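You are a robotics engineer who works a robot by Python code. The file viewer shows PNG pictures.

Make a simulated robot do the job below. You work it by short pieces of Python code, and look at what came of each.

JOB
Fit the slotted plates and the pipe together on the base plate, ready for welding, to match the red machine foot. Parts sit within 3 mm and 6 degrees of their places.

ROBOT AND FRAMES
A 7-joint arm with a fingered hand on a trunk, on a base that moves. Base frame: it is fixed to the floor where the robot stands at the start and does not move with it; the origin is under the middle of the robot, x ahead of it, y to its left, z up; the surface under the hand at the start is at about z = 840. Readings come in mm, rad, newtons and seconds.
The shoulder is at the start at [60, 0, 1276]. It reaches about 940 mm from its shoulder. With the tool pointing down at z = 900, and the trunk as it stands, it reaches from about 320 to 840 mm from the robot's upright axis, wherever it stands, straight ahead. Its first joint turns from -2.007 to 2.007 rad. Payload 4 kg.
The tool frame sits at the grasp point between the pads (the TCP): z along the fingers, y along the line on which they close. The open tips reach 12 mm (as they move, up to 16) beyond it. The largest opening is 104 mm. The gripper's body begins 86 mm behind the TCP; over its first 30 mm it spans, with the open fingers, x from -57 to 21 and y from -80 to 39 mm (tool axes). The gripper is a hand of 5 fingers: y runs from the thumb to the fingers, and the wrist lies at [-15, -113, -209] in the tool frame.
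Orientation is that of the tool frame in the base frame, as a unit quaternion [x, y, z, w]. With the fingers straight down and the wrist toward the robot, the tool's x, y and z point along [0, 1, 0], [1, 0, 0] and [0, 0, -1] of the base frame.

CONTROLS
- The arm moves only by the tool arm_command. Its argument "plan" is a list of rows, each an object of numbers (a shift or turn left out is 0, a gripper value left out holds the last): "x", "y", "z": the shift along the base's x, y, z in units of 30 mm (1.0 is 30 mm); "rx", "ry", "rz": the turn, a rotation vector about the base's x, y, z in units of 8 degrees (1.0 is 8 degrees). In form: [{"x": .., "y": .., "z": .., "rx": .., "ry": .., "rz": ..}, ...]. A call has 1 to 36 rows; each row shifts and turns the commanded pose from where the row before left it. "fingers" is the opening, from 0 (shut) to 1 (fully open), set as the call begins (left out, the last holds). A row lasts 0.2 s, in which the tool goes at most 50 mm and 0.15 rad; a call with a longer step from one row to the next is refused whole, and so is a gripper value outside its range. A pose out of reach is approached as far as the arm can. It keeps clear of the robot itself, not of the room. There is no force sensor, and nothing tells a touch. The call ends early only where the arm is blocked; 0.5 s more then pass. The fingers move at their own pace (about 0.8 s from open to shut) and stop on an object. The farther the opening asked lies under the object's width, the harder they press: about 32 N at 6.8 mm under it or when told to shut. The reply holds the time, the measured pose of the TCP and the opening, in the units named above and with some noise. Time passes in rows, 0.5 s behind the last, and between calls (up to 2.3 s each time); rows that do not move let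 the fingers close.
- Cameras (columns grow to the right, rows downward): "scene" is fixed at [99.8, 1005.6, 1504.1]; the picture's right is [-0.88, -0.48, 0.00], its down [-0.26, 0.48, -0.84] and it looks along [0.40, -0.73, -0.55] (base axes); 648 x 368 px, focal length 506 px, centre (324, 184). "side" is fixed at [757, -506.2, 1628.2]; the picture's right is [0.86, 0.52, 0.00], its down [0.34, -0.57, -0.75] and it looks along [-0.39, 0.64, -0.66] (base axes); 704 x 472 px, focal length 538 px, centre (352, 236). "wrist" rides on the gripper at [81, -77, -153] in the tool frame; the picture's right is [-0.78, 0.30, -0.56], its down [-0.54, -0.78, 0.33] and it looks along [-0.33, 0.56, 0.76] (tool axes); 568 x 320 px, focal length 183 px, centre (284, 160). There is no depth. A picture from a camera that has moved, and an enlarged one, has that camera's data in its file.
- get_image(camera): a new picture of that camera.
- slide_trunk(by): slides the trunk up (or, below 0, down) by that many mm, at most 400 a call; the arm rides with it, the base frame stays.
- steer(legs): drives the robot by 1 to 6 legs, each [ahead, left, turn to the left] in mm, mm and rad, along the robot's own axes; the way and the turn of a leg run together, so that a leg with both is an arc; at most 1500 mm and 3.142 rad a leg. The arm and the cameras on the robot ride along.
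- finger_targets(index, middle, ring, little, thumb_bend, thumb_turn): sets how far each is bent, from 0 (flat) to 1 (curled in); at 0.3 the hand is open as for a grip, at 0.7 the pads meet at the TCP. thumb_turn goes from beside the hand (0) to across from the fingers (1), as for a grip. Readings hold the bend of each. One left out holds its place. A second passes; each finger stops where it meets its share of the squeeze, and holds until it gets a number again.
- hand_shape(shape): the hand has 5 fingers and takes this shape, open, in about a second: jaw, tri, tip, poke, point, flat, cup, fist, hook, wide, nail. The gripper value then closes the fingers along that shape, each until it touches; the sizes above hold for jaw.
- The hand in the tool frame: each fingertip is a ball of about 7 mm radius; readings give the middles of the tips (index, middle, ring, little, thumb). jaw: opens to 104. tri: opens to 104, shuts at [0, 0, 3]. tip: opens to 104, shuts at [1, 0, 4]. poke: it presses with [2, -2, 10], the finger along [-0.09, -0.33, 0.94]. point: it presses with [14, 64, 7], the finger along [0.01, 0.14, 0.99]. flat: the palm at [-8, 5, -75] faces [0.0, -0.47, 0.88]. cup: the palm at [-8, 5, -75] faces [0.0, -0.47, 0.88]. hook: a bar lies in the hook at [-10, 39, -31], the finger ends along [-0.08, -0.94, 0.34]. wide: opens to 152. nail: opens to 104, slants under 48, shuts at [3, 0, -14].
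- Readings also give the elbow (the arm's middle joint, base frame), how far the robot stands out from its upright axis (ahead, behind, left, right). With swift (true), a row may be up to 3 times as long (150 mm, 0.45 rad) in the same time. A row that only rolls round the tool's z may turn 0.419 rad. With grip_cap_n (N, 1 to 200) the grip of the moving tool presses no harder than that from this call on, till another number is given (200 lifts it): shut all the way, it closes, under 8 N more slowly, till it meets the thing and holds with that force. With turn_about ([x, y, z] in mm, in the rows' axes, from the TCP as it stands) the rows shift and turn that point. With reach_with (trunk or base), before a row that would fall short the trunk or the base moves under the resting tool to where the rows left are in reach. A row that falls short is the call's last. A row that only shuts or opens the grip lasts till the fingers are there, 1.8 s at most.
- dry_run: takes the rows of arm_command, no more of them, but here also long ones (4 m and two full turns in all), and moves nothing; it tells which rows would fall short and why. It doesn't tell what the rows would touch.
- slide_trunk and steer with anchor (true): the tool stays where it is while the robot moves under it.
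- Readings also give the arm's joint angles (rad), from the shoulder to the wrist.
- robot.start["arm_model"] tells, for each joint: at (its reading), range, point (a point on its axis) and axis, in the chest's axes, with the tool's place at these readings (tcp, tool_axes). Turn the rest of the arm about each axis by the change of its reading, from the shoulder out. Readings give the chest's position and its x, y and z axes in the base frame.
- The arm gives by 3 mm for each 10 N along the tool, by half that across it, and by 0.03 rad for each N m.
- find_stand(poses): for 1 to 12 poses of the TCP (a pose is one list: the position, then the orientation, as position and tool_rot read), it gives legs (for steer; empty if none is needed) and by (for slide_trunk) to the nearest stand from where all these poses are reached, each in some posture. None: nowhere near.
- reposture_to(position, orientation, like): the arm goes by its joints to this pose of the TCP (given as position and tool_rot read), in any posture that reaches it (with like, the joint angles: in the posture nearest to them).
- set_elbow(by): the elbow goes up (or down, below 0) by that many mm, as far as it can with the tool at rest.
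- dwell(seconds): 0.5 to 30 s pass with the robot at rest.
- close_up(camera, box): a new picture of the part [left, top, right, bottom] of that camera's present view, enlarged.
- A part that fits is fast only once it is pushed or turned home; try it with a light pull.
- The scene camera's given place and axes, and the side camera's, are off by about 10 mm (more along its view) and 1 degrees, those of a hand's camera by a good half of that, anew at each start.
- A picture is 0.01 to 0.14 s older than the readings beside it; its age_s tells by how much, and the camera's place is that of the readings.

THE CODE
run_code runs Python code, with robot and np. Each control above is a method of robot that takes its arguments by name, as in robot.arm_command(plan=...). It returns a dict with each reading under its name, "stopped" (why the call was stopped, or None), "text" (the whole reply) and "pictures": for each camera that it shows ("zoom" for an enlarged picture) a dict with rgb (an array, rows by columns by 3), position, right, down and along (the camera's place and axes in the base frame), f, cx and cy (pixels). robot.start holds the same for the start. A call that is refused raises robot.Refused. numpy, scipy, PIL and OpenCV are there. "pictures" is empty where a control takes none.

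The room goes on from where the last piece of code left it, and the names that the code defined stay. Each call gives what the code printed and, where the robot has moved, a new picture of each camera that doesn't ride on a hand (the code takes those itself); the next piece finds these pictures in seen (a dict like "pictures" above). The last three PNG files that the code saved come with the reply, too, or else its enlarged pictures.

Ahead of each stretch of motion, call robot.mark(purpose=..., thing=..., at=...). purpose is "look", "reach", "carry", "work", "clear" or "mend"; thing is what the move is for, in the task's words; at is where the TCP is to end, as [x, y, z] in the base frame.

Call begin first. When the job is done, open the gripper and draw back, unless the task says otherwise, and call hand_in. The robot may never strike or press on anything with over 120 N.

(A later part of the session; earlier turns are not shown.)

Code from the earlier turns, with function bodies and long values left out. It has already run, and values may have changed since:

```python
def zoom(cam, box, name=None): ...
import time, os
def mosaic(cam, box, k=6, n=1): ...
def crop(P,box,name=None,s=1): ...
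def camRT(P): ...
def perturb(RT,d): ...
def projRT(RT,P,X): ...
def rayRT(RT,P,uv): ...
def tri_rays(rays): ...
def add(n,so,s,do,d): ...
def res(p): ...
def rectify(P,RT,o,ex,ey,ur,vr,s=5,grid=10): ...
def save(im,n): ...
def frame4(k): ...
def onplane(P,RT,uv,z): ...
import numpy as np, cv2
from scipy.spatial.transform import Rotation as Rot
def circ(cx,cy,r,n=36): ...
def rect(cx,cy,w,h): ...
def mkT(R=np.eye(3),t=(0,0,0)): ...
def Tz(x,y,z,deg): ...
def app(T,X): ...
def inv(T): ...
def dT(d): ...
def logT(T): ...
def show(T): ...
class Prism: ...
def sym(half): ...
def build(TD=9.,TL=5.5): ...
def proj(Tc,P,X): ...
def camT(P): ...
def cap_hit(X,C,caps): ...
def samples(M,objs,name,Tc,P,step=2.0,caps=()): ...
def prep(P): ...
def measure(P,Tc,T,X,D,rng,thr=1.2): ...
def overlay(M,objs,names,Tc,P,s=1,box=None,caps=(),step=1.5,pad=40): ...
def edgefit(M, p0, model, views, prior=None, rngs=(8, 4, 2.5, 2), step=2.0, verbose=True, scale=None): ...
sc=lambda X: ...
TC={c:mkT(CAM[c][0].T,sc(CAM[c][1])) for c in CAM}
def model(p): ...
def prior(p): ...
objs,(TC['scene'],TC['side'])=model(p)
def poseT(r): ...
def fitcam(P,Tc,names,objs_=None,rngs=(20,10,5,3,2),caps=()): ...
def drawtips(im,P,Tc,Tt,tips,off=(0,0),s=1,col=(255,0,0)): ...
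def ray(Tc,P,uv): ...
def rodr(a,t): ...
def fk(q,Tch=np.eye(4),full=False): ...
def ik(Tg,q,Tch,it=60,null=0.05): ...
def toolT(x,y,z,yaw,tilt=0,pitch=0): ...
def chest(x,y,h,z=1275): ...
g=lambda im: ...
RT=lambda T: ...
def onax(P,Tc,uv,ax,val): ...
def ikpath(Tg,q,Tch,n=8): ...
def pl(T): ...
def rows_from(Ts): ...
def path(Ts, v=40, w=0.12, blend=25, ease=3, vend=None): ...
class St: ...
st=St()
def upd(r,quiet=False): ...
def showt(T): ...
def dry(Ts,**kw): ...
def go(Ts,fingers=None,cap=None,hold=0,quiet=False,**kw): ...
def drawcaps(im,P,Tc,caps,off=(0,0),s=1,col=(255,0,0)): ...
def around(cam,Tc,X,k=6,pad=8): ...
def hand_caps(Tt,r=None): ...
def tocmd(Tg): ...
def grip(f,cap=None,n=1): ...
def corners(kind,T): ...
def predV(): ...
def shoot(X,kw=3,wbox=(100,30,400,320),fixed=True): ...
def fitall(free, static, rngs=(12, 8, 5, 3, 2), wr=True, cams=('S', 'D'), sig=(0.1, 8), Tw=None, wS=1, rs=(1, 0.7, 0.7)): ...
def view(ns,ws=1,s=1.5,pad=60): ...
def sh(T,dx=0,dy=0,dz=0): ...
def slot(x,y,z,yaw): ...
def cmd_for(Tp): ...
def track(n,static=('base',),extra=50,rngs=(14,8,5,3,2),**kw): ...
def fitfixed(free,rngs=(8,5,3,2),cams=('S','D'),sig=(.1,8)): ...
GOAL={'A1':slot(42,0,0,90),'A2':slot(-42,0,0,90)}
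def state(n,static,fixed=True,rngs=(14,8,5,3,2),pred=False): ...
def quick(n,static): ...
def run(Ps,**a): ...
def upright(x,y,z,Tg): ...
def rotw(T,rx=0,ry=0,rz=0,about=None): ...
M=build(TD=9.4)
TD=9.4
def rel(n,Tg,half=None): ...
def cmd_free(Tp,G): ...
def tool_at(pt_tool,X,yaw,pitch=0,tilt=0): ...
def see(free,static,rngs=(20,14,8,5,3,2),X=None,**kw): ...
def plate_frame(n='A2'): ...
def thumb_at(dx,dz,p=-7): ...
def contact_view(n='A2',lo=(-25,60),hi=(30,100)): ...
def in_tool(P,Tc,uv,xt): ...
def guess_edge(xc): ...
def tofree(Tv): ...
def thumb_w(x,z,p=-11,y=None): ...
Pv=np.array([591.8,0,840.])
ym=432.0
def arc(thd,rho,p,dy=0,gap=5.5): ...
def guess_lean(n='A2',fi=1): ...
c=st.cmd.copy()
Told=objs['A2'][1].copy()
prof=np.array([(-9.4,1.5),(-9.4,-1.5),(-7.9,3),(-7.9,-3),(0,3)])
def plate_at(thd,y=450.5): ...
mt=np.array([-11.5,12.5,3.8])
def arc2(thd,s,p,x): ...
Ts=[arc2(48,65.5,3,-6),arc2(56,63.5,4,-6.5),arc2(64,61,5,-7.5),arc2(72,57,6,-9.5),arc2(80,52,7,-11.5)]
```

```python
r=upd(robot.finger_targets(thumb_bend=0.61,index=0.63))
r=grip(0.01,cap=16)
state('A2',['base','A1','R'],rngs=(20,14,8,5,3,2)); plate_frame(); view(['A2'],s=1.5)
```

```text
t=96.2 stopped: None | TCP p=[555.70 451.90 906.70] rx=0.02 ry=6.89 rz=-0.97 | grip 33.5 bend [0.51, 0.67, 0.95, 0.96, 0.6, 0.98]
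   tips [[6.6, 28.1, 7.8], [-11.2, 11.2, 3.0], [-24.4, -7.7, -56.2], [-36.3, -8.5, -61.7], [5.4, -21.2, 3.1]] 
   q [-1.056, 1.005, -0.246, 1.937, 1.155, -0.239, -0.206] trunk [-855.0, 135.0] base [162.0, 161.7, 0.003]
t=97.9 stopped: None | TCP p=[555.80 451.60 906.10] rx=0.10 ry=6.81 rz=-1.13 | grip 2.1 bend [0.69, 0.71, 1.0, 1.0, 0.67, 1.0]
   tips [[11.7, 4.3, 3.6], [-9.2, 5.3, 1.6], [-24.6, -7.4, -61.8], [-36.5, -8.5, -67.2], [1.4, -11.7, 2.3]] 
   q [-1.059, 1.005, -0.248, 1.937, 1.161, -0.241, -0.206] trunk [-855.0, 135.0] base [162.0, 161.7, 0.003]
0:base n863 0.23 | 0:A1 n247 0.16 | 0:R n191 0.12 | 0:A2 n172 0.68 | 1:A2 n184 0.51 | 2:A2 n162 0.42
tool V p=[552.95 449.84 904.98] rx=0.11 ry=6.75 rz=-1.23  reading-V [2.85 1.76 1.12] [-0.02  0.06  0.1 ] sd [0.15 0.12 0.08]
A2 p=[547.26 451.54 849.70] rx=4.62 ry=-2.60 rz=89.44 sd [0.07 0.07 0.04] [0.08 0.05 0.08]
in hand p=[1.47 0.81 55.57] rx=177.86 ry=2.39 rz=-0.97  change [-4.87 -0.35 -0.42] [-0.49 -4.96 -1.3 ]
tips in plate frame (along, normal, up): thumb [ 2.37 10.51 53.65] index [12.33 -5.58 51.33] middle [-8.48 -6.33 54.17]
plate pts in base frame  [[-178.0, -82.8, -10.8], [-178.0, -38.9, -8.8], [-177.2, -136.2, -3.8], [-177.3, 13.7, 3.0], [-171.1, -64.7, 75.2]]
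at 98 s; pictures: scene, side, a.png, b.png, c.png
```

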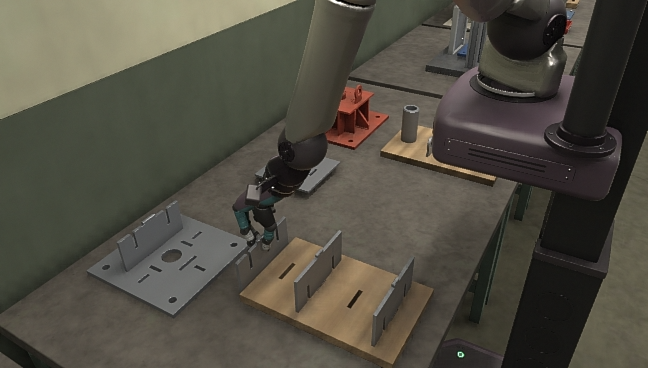

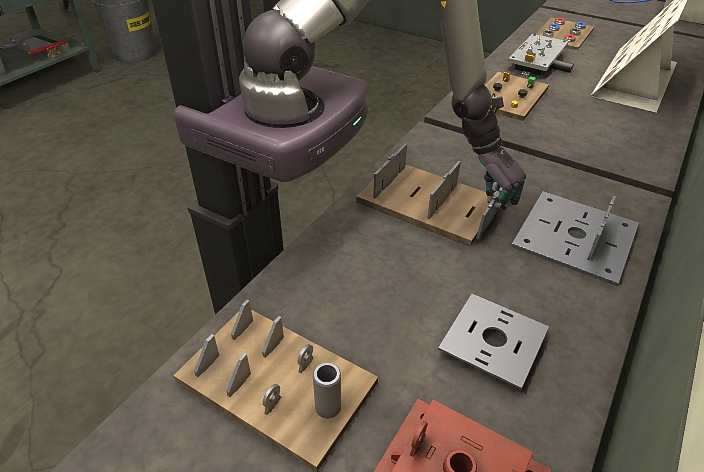

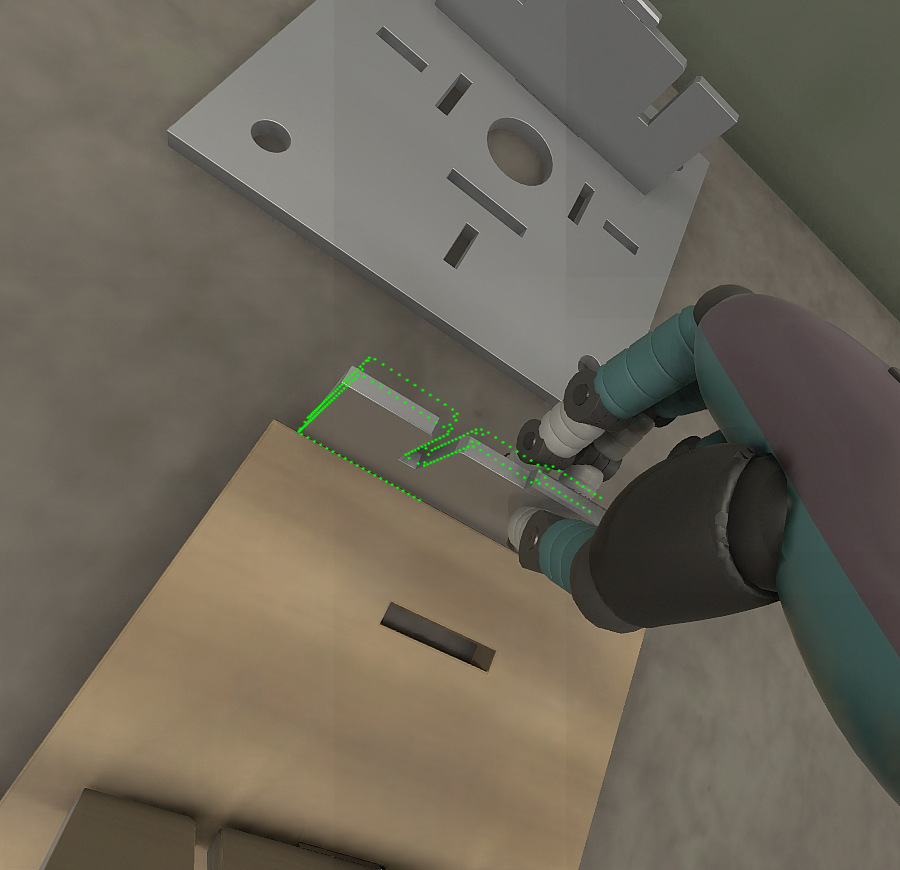

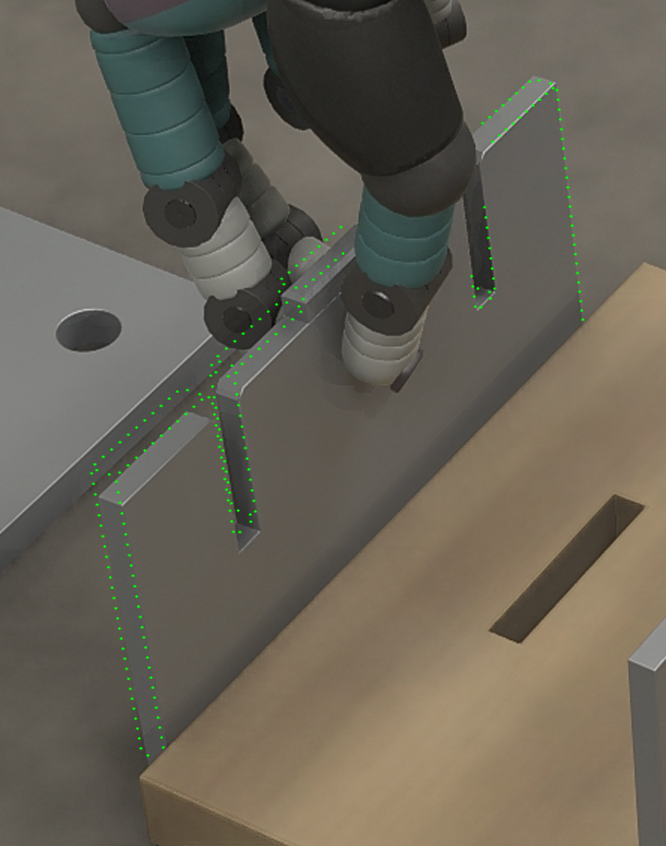

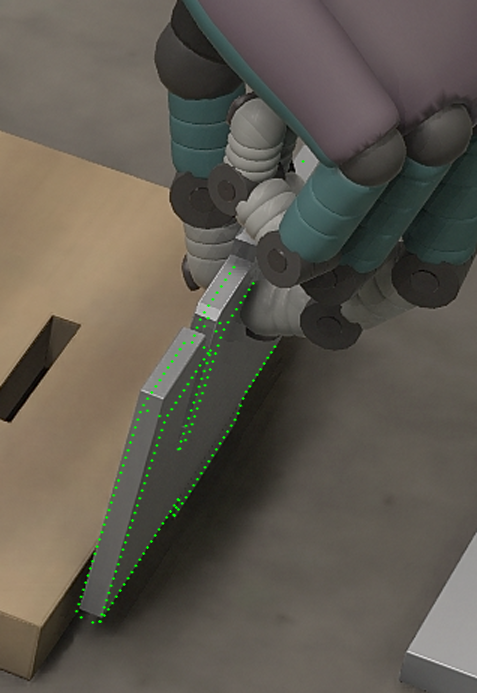

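```python
def score(n,T,views):
    o={**objs,n:(objs[n][0],T)}; s=0;N=0
    for P,Tc,caps in views:
        X,D,I=samples(M,o,n,Tc,P,2.,caps)
        if len(X)<3: continue
        q,nn,ok,b=measure(P,Tc,T,X,D,2.5); r=((proj(Tc,P,app(T,X))-q)*nn).sum(1)
        s+=(ok*np.exp(-r**2/2)*np.minimum(b/4,1)).sum(); N+=len(X)
    return s/max(N,1)
def multi(n,starts,cams=('S','D'),rngs=(10,6,3,2)):
    cc=st.caps+[(st.Tw[:3,3],26)]
    V=[(st.W,st.Tw,st.caps)]+[(getattr(st,c),TC[{'S':'scene','D':'side'}[c]],cc) for c in cams]
    near={k_:v for k_,v in objs.items() if np.linalg.norm(v[1][:3,3]-objs[n][1][:3,3])<260}
    best=[]
    for T in starts:
        p,C=edgefit(M,np.zeros(6),lambda p:({**near,n:(objs[n][0],T@dT(p))},[v[1] for v in V]),[dict(P=v[0],names=[n],caps=v[2]) for v in V],lambda p:p/np.r_[[.1]*3,[8]*3],rngs=rngs,step=2.5,verbose=False)
        best.append((score(n,T@dT(p),V),T@dT(p)))
    best.sort(key=lambda b:-b[0]); print('scores',np.round([b[0] for b in best],2)); objs[n]=(objs[n][0],best[0][1]); return best[0][0]
def state(n,static,pred=False,fixed=True,piv=None,reshoot=True,force=False):
    if pred: objs[n]=(objs[n][0],predV()@st.G)
    cams=('S','D') if fixed else ()
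    if reshoot: shoot(np.vstack([corners(*objs[n]),predV()[:3,3]+[0,0,40]]),fixed=fixed)
    import io,contextlib
    with contextlib.redirect_stdout(io.StringIO()): fitall([],list(static),rngs=(14,8,5,3),cams=())
    T=(st.V@st.G) if pred else objs[n][1]
    pv=st.V[:3,3] if piv is None else piv
    S=[T]+[rotw(T,*(a*T[:3,j]),about=pv) for j in (0,1) for a in (-4,4)]+[rotw(T,*(a*T[:3,0])) for a in (-4,4)]
    sc_=multi(n,S,cams)
    fitall([n],list(static),rngs=(3,2,2),cams=cams,Tw=st.Tw)
    G_=inv(st.V)@objs[n][1]; d=logT(inv(st.G)@G_); print('in hand',show(G_),' change',np.degrees(d[:3]),d[3:]); st.G=G_
    if n in GOAL and np.linalg.norm((objs[n][1]-GOAL[n])[:2,3])<40: rel(n,GOAL[n])
objs['A2']=('A',plate_at(87.5)); t=time.time()
state('A2',['base','A1','R'],reshoot=False); print(time.time()-t); plate_frame(); view(['A2'],s=1)
```

```text
scores [0.77 0.77 0.77 0.77 0.77 0.68 0.33]
0:base n868 0.20 | 0:A1 n247 0.18 | 0:R n191 0.10 | 0:A2 n256 0.32 | 1:A2 n294 0.27 | 2:A2 n273 0.28
tool V p=[552.98 449.92 905.04] rx=0.07 ry=6.77 rz=-1.25  reading-V [2.82 1.68 1.06] [0.02 0.04 0.11] sd [0.12 0.09 0.08]
A2 p=[547.19 451.09 849.04] rx=2.50 ry=-0.03 rz=90.01 sd [0.05 0.04 0.03] [0.07 0.05 0.05]
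in hand p=[0.97 0.83 56.30] rx=175.74 ry=-0.19 rz=-1.25  change [-2.12  2.56  0.42] [-0.53  0.02 -0.71]
4.1521546840667725
tips in plate frame (along, normal, up): thumb [ 0.53  8.47 54.78] index [10.48 -7.62 52.31] middle [-10.45  -8.3   54.19]
plate pts in base frame  [[-177.5, -83.7, -10.4], [-178.0, -39.7, -10.4], [-176.5, -136.7, -1.0], [-178.1, 13.3, -0.9], [-174.0, -61.7, 74.9]]
at 98 s; pictures: a.png, b.png, c.png
```

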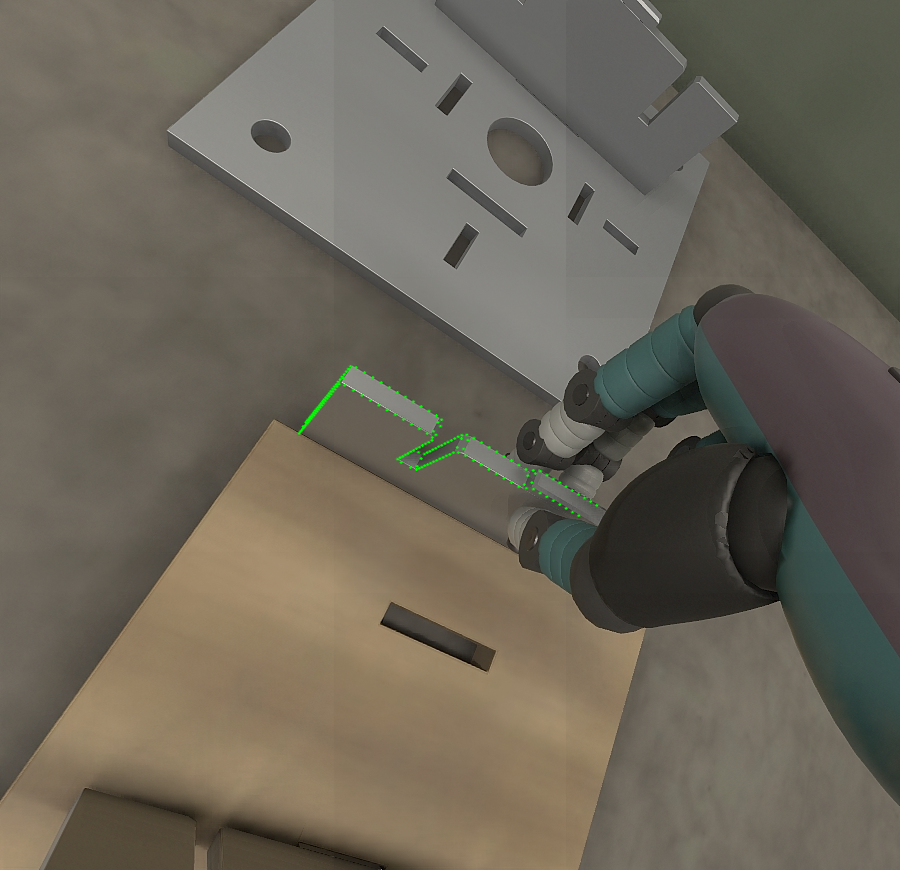

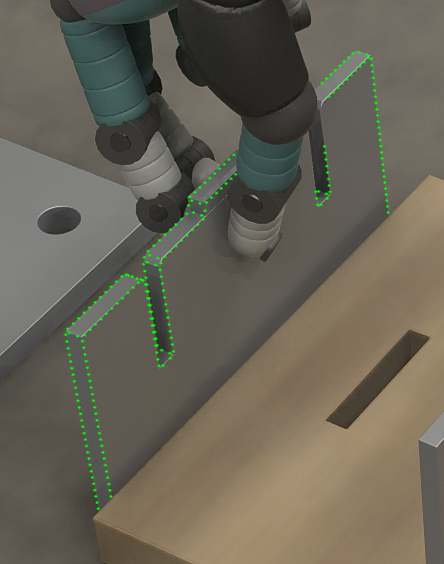

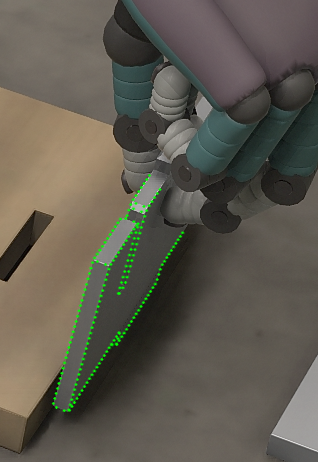

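```python
robot.mark(purpose='carry',thing='slotted plate (slots up)',at=[693,512,906])
c=st.cmd.copy()
r=go([sh(c,1,0,4),rotw(sh(c,12,4,6),ry=-3)],v=5,w=.03,ease=1.5,blend=3,hold=2)
state('A2',['base','A1','R'],pred=True); plate_frame(); view(['A2'],s=1)
```

```text
t=99.8 stopped: None | TCP p=[567.60 455.40 911.30] rx=0.04 ry=3.97 rz=-1.13 | grip 2.2 bend [0.7, 0.7, 1.0, 1.0, 0.67, 1.0]
   tips [[9.7, 1.9, 3.9], [-9.3, 7.1, 1.6], [-25.9, -5.2, -64.9], [-37.4, -6.1, -70.1], [0.0, -11.4, 3.5]] 
   q [-1.072, 1.007, -0.26, 1.927, 1.159, -0.276, -0.199] trunk [-855.0, 135.0] base [162.0, 161.7, 0.003]
   7 rows; measured-commanded [-1.68  0.69  1.09] [-0.01 -0.03 -0.24]
scores [0.16 0.15 0.14 0.14 0.13 0.12 0.1 ]
0:base n882 0.21 | 0:A1 n358 0.24 | 0:R n221 0.08 | 0:A2 n103 0.75 | 1:A2 n78 0.64 | 2:A2 n86 0.62
tool V p=[564.85 454.55 910.79] rx=0.11 ry=3.97 rz=-1.17  reading-V [2.75 0.85 0.51] [-0.07  0.    0.04] sd [0.15 0.12 0.08]
A2 p=[561.84 451.64 853.55] rx=1.48 ry=1.07 rz=91.10 sd [0.07 0.1  0.06] [0.13 0.08 0.1 ]
in hand p=[-3.08 1.02 57.29] rx=177.52 ry=-1.33 rz=-2.20  change [1.77 1.09 1.01] [-4.06 -0.03 -1.02]
tips in plate frame (along, normal, up): thumb [ 2.31  9.95 54.35] index [11.5  -3.69 53.57] middle [-7.74 -8.23 55.22]
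plate pts in base frame  [[-162.2, -83.1, -5.4], [-163.6, -39.1, -6.2], [-160.4, -135.9, 5.0], [-164.9, 14.0, 2.2], [-160.7, -59.5, 79.5]]
at 100 s; pictures: scene, side, a.png, b.png, c.png
```

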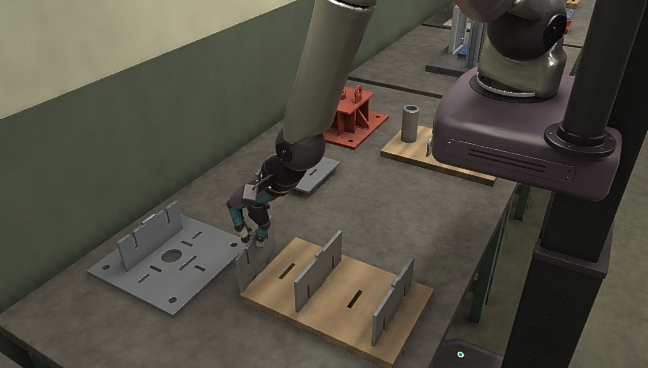

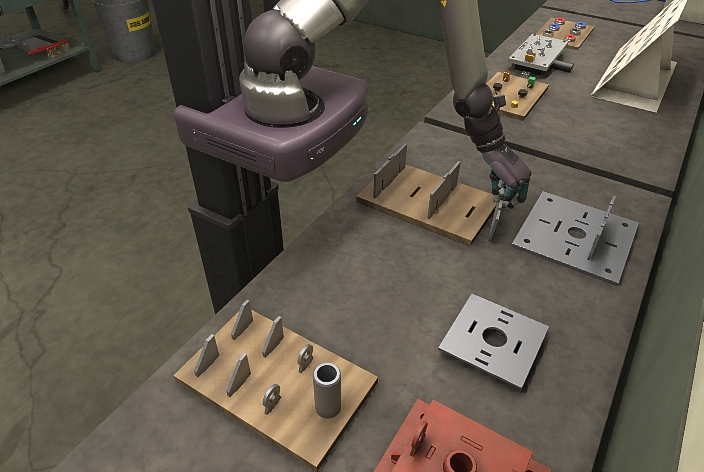

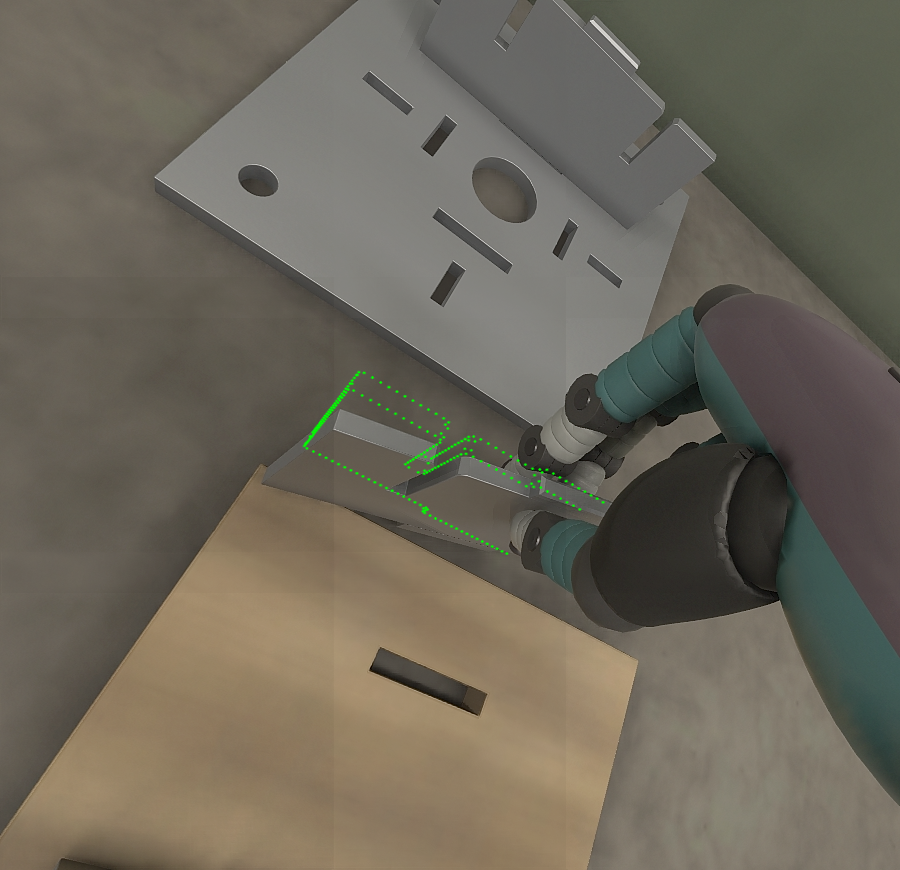

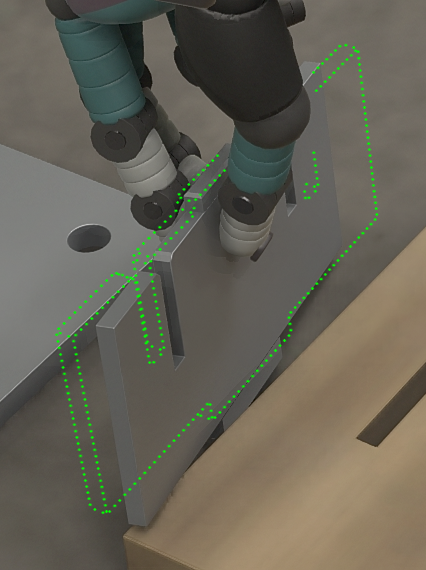

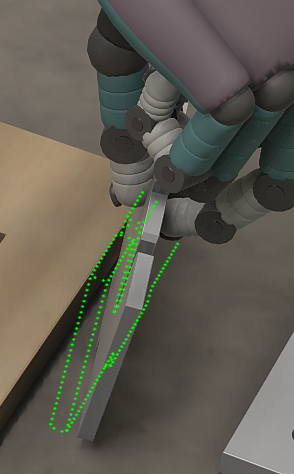

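```python
T=st.V@mkT(Rot.from_euler('x',180,degrees=True).as_matrix(),(1,-2,57))
pv=st.V[:3,3]
S=[]
for yz in (11,14,17):
    for tx in (0,4,8):
        for ty in (-3,2):
            T1=rotw(T,rz=yz,about=pv); T1=rotw(T1,*(tx*T1[:3,0]),about=pv); S.append(rotw(T1,*(ty*T1[:3,1]),about=pv))
multi('A2',S,rngs=(16,10,6,3,2))
fitall(['A2'],['base','A1','R'],rngs=(3,2,2),Tw=st.Tw); st.G=inv(st.V)@objs['A2'][1]; print(show(st.G)); plate_frame(); view(['A2'],s=1.4)
print(app(inv(objs['R'][1]),app(objs['A2'][1],[[75,3,0],[22,3,-9.4],[-22,3,-9.4],[-75,3,0]])))
```

```text
scores [0.76 0.76 0.76 0.76 0.76 0.76 0.76 0.76 0.76 0.76 0.76 0.76 0.48 0.33 0.24 0.23 0.19 0.18]
0:base n882 0.22 | 0:A1 n358 0.26 | 0:R n215 0.07 | 0:A2 n317 0.26 | 1:A2 n350 0.29 | 2:A2 n281 0.36
tool V p=[564.83 454.53 910.81] rx=0.13 ry=3.97 rz=-1.17  reading-V [2.77 0.87 0.49] [-0.09  0.    0.04] sd [0.13 0.09 0.07]
A2 p=[555.91 459.57 853.79] rx=4.61 ry=-5.63 rz=101.96 sd [0.03 0.05 0.03] [0.09 0.04 0.06]
p=[4.73 -5.05 57.52] rx=-179.24 ry=4.59 rz=-13.47
tips in plate frame (along, normal, up): thumb [ 1.21  7.99 53.99] index [ 7.5  -7.21 53.29] middle [-11.94  -7.79  57.16]
plate pts in base frame  [[-164.9, -73.1, -7.8], [-174.5, -30.4, -3.5], [-152.5, -125.3, -3.7], [-185.0, 20.4, 11.0], [-161.2, -58.4, 79.0]]
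[[138.63  86.28   3.49]
 [149.42  35.59 -11.03]
 [159.16  -7.1  -15.34]
 [171.83 -59.26 -11.22]]
at 100 s; pictures: a.png, b.png, c.png
```

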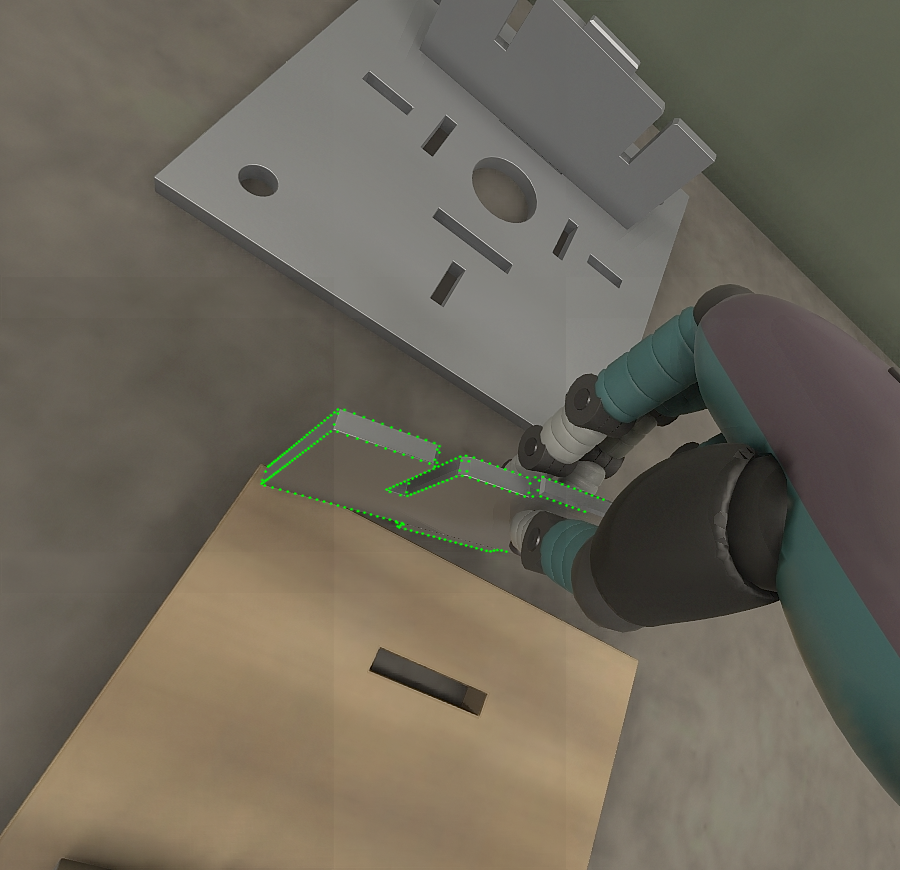

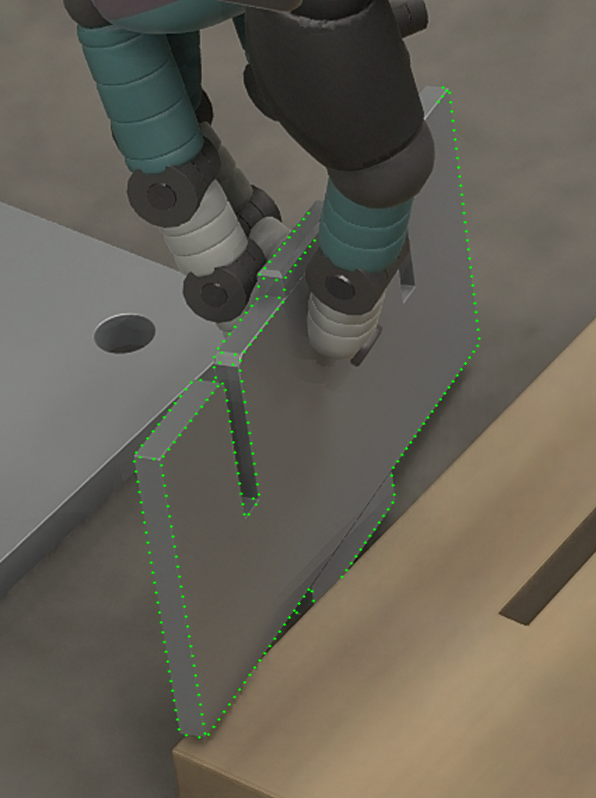

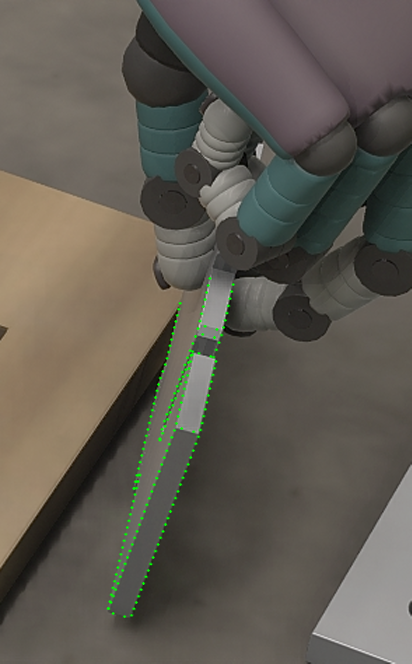

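```python
Tg=Tz(575,465,854.5,89.4)
r=go([cmd_for(rotw(Tg,ry=2))],v=5,w=.05,ease=1.5,hold=3)
state('A2',['base','A1','R'],pred=True); plate_frame()
r=upd(robot.dwell(seconds=1.5)); state('A2',['base','A1','R']); plate_frame(); view(['A2'],s=1)
```

```text
t=101.9 stopped: None | TCP p=[583.20 464.70 912.00] rx=-5.00 ry=0.12 rz=-13.99 | grip 1.7 bend [0.7, 0.71, 1.0, 1.0, 0.67, 1.0]
   tips [[9.7, 2.3, 4.0], [-9.0, 6.8, 1.9], [-24.9, -3.9, -64.6], [-37.4, -6.1, -70.1], [1.1, -10.6, 2.5]] 
   q [-1.119, 1.059, -0.243, 1.77, 1.953, -0.457, -0.794] trunk [-855.0, 135.0] base [162.0, 161.7, 0.003]
   10 rows; measured-commanded [-1.3  0.7  0.4] [-0.14 -0.03 -0.23]
scores [0.21 0.16 0.15 0.14 0.14 0.14 0.14]
0:base n805 0.20 | 0:A1 n334 0.21 | 0:R n269 0.19 | 0:A2 n210 0.76 | 1:A2 n135 0.43 | 2:A2 n61 0.66
tool V p=[580.18 463.25 910.96] rx=-5.01 ry=0.05 rz=-14.08  reading-V [3.02 1.45 1.04] [0.03 0.07 0.08] sd [0.12 0.11 0.07]
A2 p=[574.31 467.67 852.01] rx=6.08 ry=-1.99 rz=86.24 sd [0.08 0.08 0.07] [0.13 0.08 0.08]
in hand p=[7.99 -6.72 58.48] rx=-174.87 ry=6.91 rz=-10.39  change [ 4.06 -2.47 -2.94] [ 3.48  0.85 -1.26]
tips in plate frame (along, normal, up): thumb [ 0.7  10.07 55.63] index [ 6.6  -4.32 54.68] middle [-12.21  -4.97  59.15]
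plate pts in base frame  [[-152.6, -66.6, -8.3], [-150.2, -22.7, -6.8], [-154.5, -119.8, -0.8], [-146.3, 29.8, 4.4], [-142.5, -48.1, 77.3]]
t=103.4 stopped: None | TCP p=[583.20 464.70 912.00] rx=-5.00 ry=0.12 rz=-13.99 | grip 2.0 bend [0.71, 0.71, 1.0, 1.0, 0.67, 1.0]
   tips [[9.7, 2.3, 4.0], [-8.1, 6.1, 2.6], [-24.9, -3.9, -64.6], [-37.4, -6.1, -70.1], [1.1, -10.6, 2.5]] 
   q [-1.119, 1.059, -0.243, 1.77, 1.951, -0.457, -0.794] trunk [-855.0, 135.0] base [162.0, 161.7, 0.003]
scores [0.76 0.32 0.3  0.28 0.24 0.21 0.2 ]
0:base n838 0.24 | 0:A1 n336 0.23 | 0:R n269 0.11 | 0:A2 n328 0.25 | 1:A2 n437 0.37 | 2:A2 n288 0.28
tool V p=[580.13 463.14 911.03] rx=-5.00 ry=0.06 rz=-14.07  reading-V [3.07 1.56 0.97] [0.02 0.05 0.08] sd [0.11 0.09 0.07]
A2 p=[574.50 467.48 852.59] rx=2.72 ry=-2.18 rz=84.38 sd [0.04 0.04 0.03] [0.06 0.04 0.04]
in hand p=[7.93 -6.45 57.98] rx=-178.08 ry=7.12 rz=-8.51  change [-3.44 -0.32 -1.85] [-0.05 -0.22  0.53]
tips in plate frame (along, normal, up): thumb [ 0.78  6.98 55.61] index [ 7.14 -7.11 53.78] middle [-10.71  -8.12  57.45]
plate pts in base frame  [[-152.5, -66.8, -7.7], [-148.7, -23.0, -6.0], [-156.7, -120.0, -0.3], [-143.6, 29.4, 5.4], [-146.8, -48.5, 78.4]]
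at 103 s; pictures: scene, side, a.png, b.png, c.png
```

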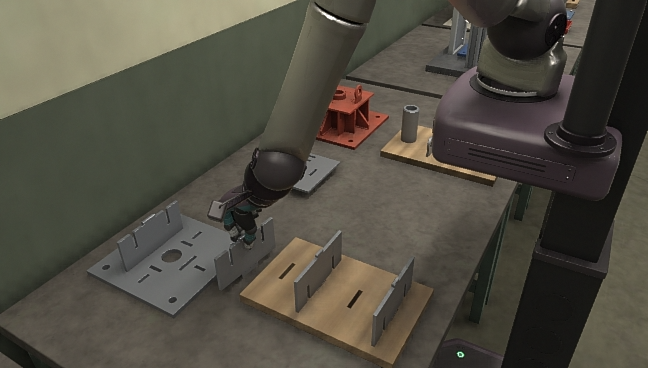

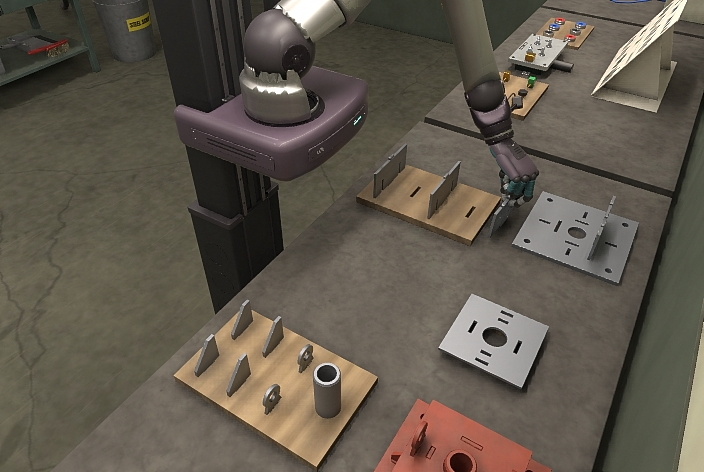

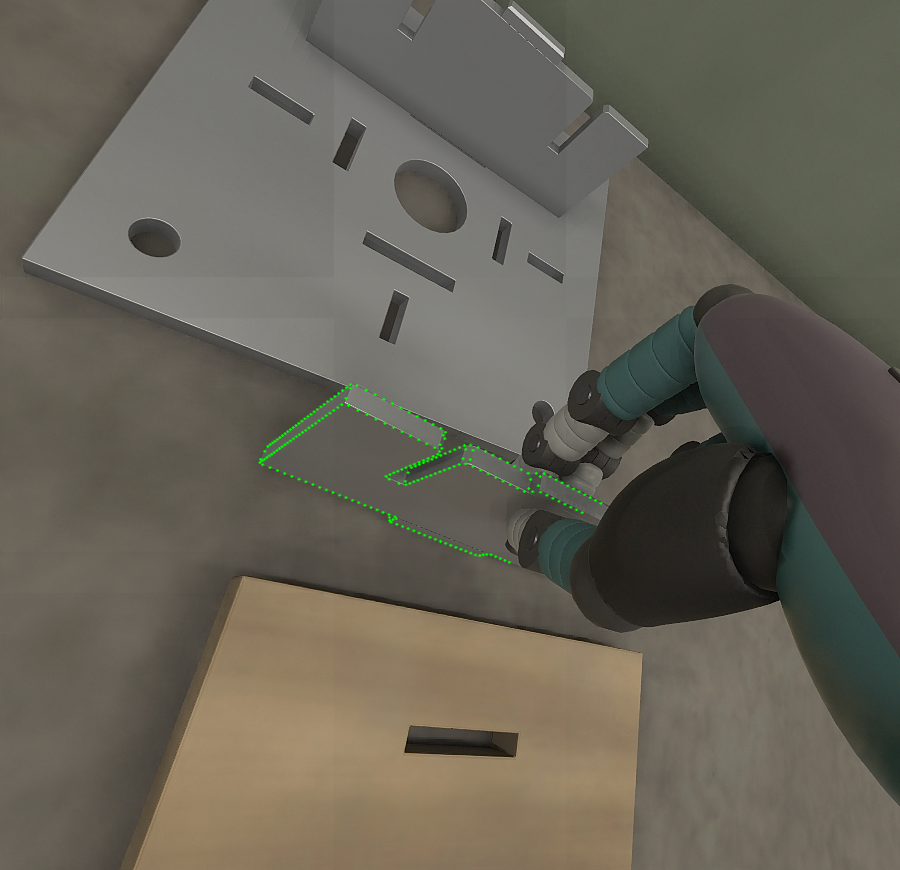

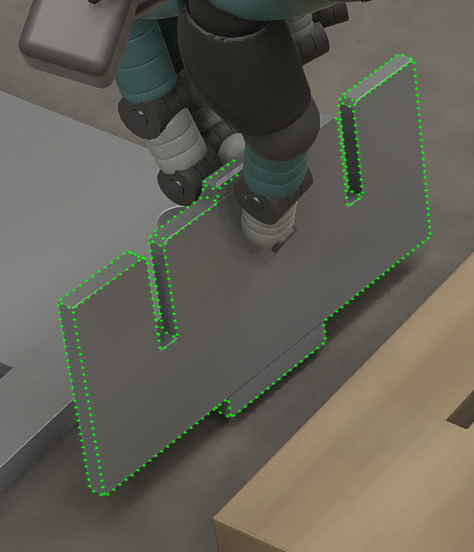

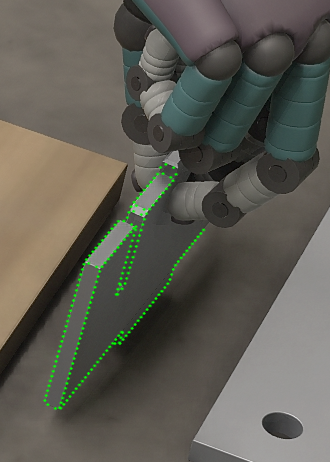

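```python
Gl=GOAL['A2']
Th=rotw(sh(Gl,0,2.0,14.5),rx=4.5)
Tm=Th.copy(); Tm[:3,3]=[600,478,866]
r=go([cmd_for(Tm),cmd_for(Th)],v=16,w=.05,ease=2.5,blend=15,hold=1)
def state(n,static,pred=False,fixed=True,piv=None,reshoot=True,thr=0.6):
    if pred: objs[n]=(objs[n][0],predV()@st.G)
    cams=('S','D') if fixed else ()
    if reshoot: shoot(np.vstack([corners(*objs[n]),predV()[:3,3]+[0,0,40]]),fixed=fixed)
    import io,contextlib
    with contextlib.redirect_stdout(io.StringIO()): fitall([],list(static),rngs=(14,8,5,3),cams=())
    T=(st.V@st.G) if pred else objs[n][1]
    pv=app(st.V,[0,-2,3]) if piv is None else piv
    S=[T]+[rotw(T,*(a*T[:3,j]),about=pv) for j in (0,1,2) for a in (-3.5,3.5)]
    sc_=multi(n,S,cams)
    if sc_<thr:
        rs=np.random.RandomState(0); T2=objs[n][1]
        for sg in (4,8):
            S=[objs[n][1]]+[sh(rotw(T,*(rs.randn(3)*sg),about=pv),*rs.randn(3)) for _ in range(24)]
            sc_=multi(n,S,cams,rngs=(16,10,6,3,2))
            if sc_>=thr: break
    fitall([n],list(static),rngs=(3,2,2),cams=cams,Tw=st.Tw)
    G_=inv(st.V)@objs[n][1]; d=logT(inv(st.G)@G_); print('in hand',show(G_),' change',np.degrees(d[:3]),d[3:]); st.G=G_; st.score=sc_
    if n in GOAL and np.linalg.norm((objs[n][1]-GOAL[n])[:2,3])<40: rel(n,GOAL[n])
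state('A2',['base','A1'],pred=True); view(['A2','base'],s=1.4)
```

```text
t=105.9 stopped: None | TCP p=[692.00 507.60 923.10] rx=-2.02 ry=-2.19 rz=-9.13 | grip 1.7 bend [0.7, 0.71, 1.0, 1.0, 0.67, 1.0]
   tips [[6.6, 4.9, 3.9], [-9.8, 6.2, 2.9], [-24.9, -3.9, -64.6], [-37.4, -6.1, -70.1], [-0.1, -10.8, 3.1]] 
   q [-0.929, 1.133, -0.194, 1.47, 1.979, -0.457, -1.07] trunk [-855.0, 135.0] base [162.0, 161.7, 0.003]
   11 rows; measured-commanded [-1.73 -0.39 -0.32] [ 0.16 -0.1  -0.17]
scores [0.75 0.75 0.75 0.75 0.75 0.75 0.35]
0:base n672 0.17 | 0:A1 n333 0.24 | 0:A2 n328 0.29 | 1:A2 n465 0.31 | 2:A2 n281 0.37
tool V p=[688.96 506.96 923.11] rx=-2.07 ry=-2.16 rz=-9.20  reading-V [ 3.04  0.64 -0.01] [ 0.04 -0.04  0.07] sd [0.14 0.11 0.07]
A2 p=[685.27 509.45 864.36] rx=0.71 ry=-1.59 rz=87.46 sd [0.04 0.04 0.03] [0.05 0.03 0.04]
in hand p=[3.97 -6.25 58.45] rx=-177.38 ry=3.89 rz=-6.60  change [ 0.52  3.15 -2.02] [-3.97  0.39  0.01]
A2 vs place: dpos [-0.85 -1.88 14.47] drot [ 1.6   0.69 -1.92] | tab corners (along, across, height) [-1.59  1.7   4.46] [-1.63  0.22  5.68]
at 106 s; pictures: scene, side, a.png, b.png, c.png
```

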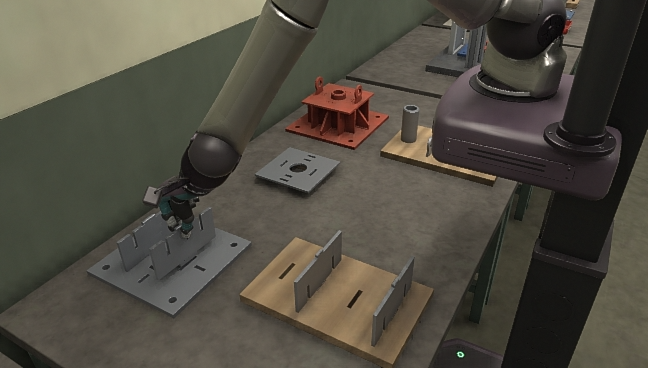

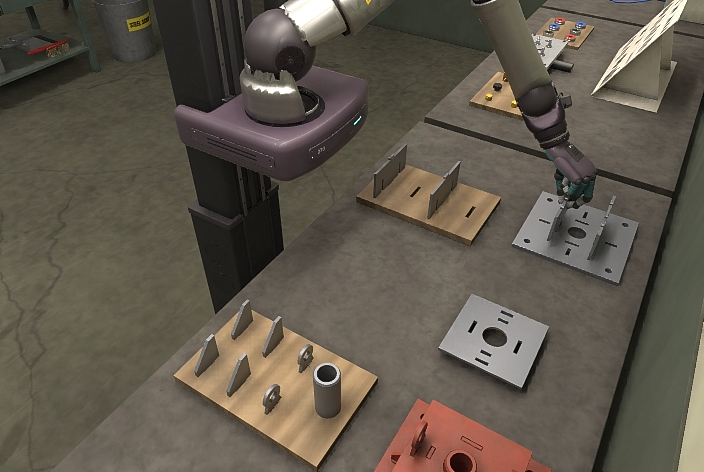

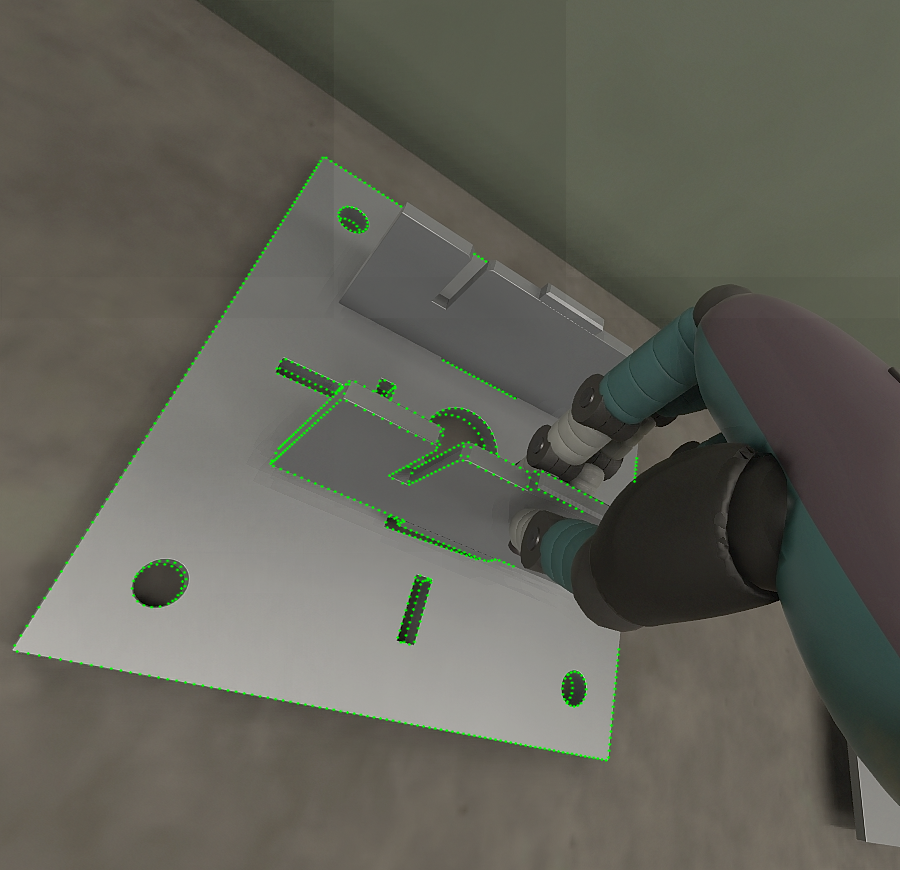

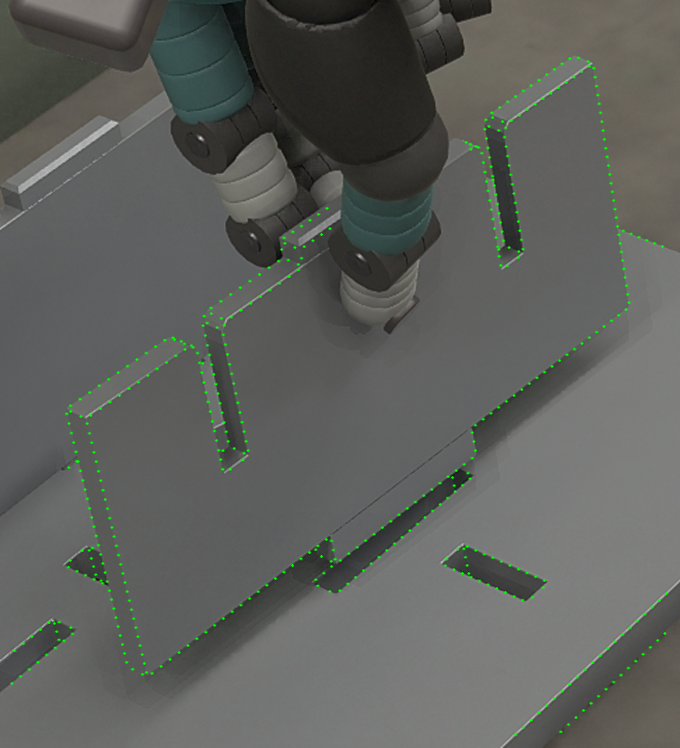

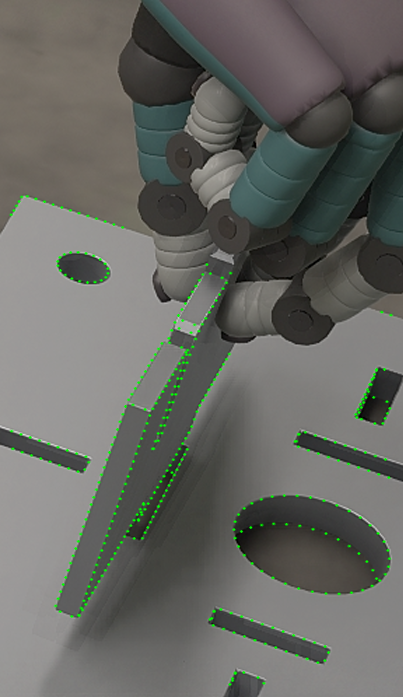

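```python
def tilted(Gl,along,z,tilt,across=0,yaw=0):
    # pose with the tab tip's middle 'along' off its place; tilt>0: the local -x corner is low
    R=Rot.from_euler('zy',[yaw,-tilt],degrees=True).as_matrix(); T=mkT(R,(0,0,0)); tip=app(T,[0,0,-TD])
    T[:3,3]=[along-tip[0],across,z]; return Gl@T
r=go([cmd_for(tilted(Gl,2.8,13,5)),cmd_for(tilted(Gl,2.8,8.8,5))],v=3,w=.04,ease=1,blend=1)
state('A2',['base','A1'],pred=True); view(['A2','base'],s=1.4)
```

```text
t=107.1 stopped: None | TCP p=[691.60 508.10 918.20] rx=1.20 ry=-2.28 rz=-7.24 | grip 1.7 bend [0.7, 0.71, 1.0, 1.0, 0.67, 1.0]
   tips [[6.6, 4.9, 3.9], [-9.8, 6.2, 2.9], [-24.9, -3.9, -64.6], [-37.4, -6.1, -70.1], [-0.1, -10.8, 3.1]] 
   q [-0.977, 1.145, -0.281, 1.513, 1.881, -0.328, -0.918] trunk [-855.0, 135.0] base [162.0, 161.7, 0.003]
   4 rows; measured-commanded [-2.34 -0.38  0.65] [-0.06  0.17 -0.04]
scores [0.74 0.74 0.74 0.74 0.74 0.74 0.74]
0:base n674 0.23 | 0:A1 n316 0.29 | 0:A2 n331 0.23 | 1:A2 n460 0.36 | 2:A2 n261 0.48
tool V p=[689.20 508.58 917.77] rx=1.25 ry=-2.37 rz=-7.30  reading-V [ 2.4  -0.48  0.43] [-0.03  0.1   0.06] sd [0.15 0.11 0.07]
A2 p=[686.14 513.72 859.18] rx=-0.01 ry=-4.36 rz=89.63 sd [0.04 0.04 0.03] [0.06 0.04 0.05]
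in hand p=[3.43 -6.10 58.47] rx=-177.50 ry=3.40 rz=-6.73  change [-0.11  0.49  0.11] [-0.55 -0.08  0.02]
A2 vs place: dpos [-0.03  2.4   9.29] drot [4.36 0.   0.25] | tab corners (along, across, height) [ 3.18 -0.06 -1.76] [3.05 0.13 1.58]
at 107 s; pictures: scene, side, a.png, b.png, c.png
```

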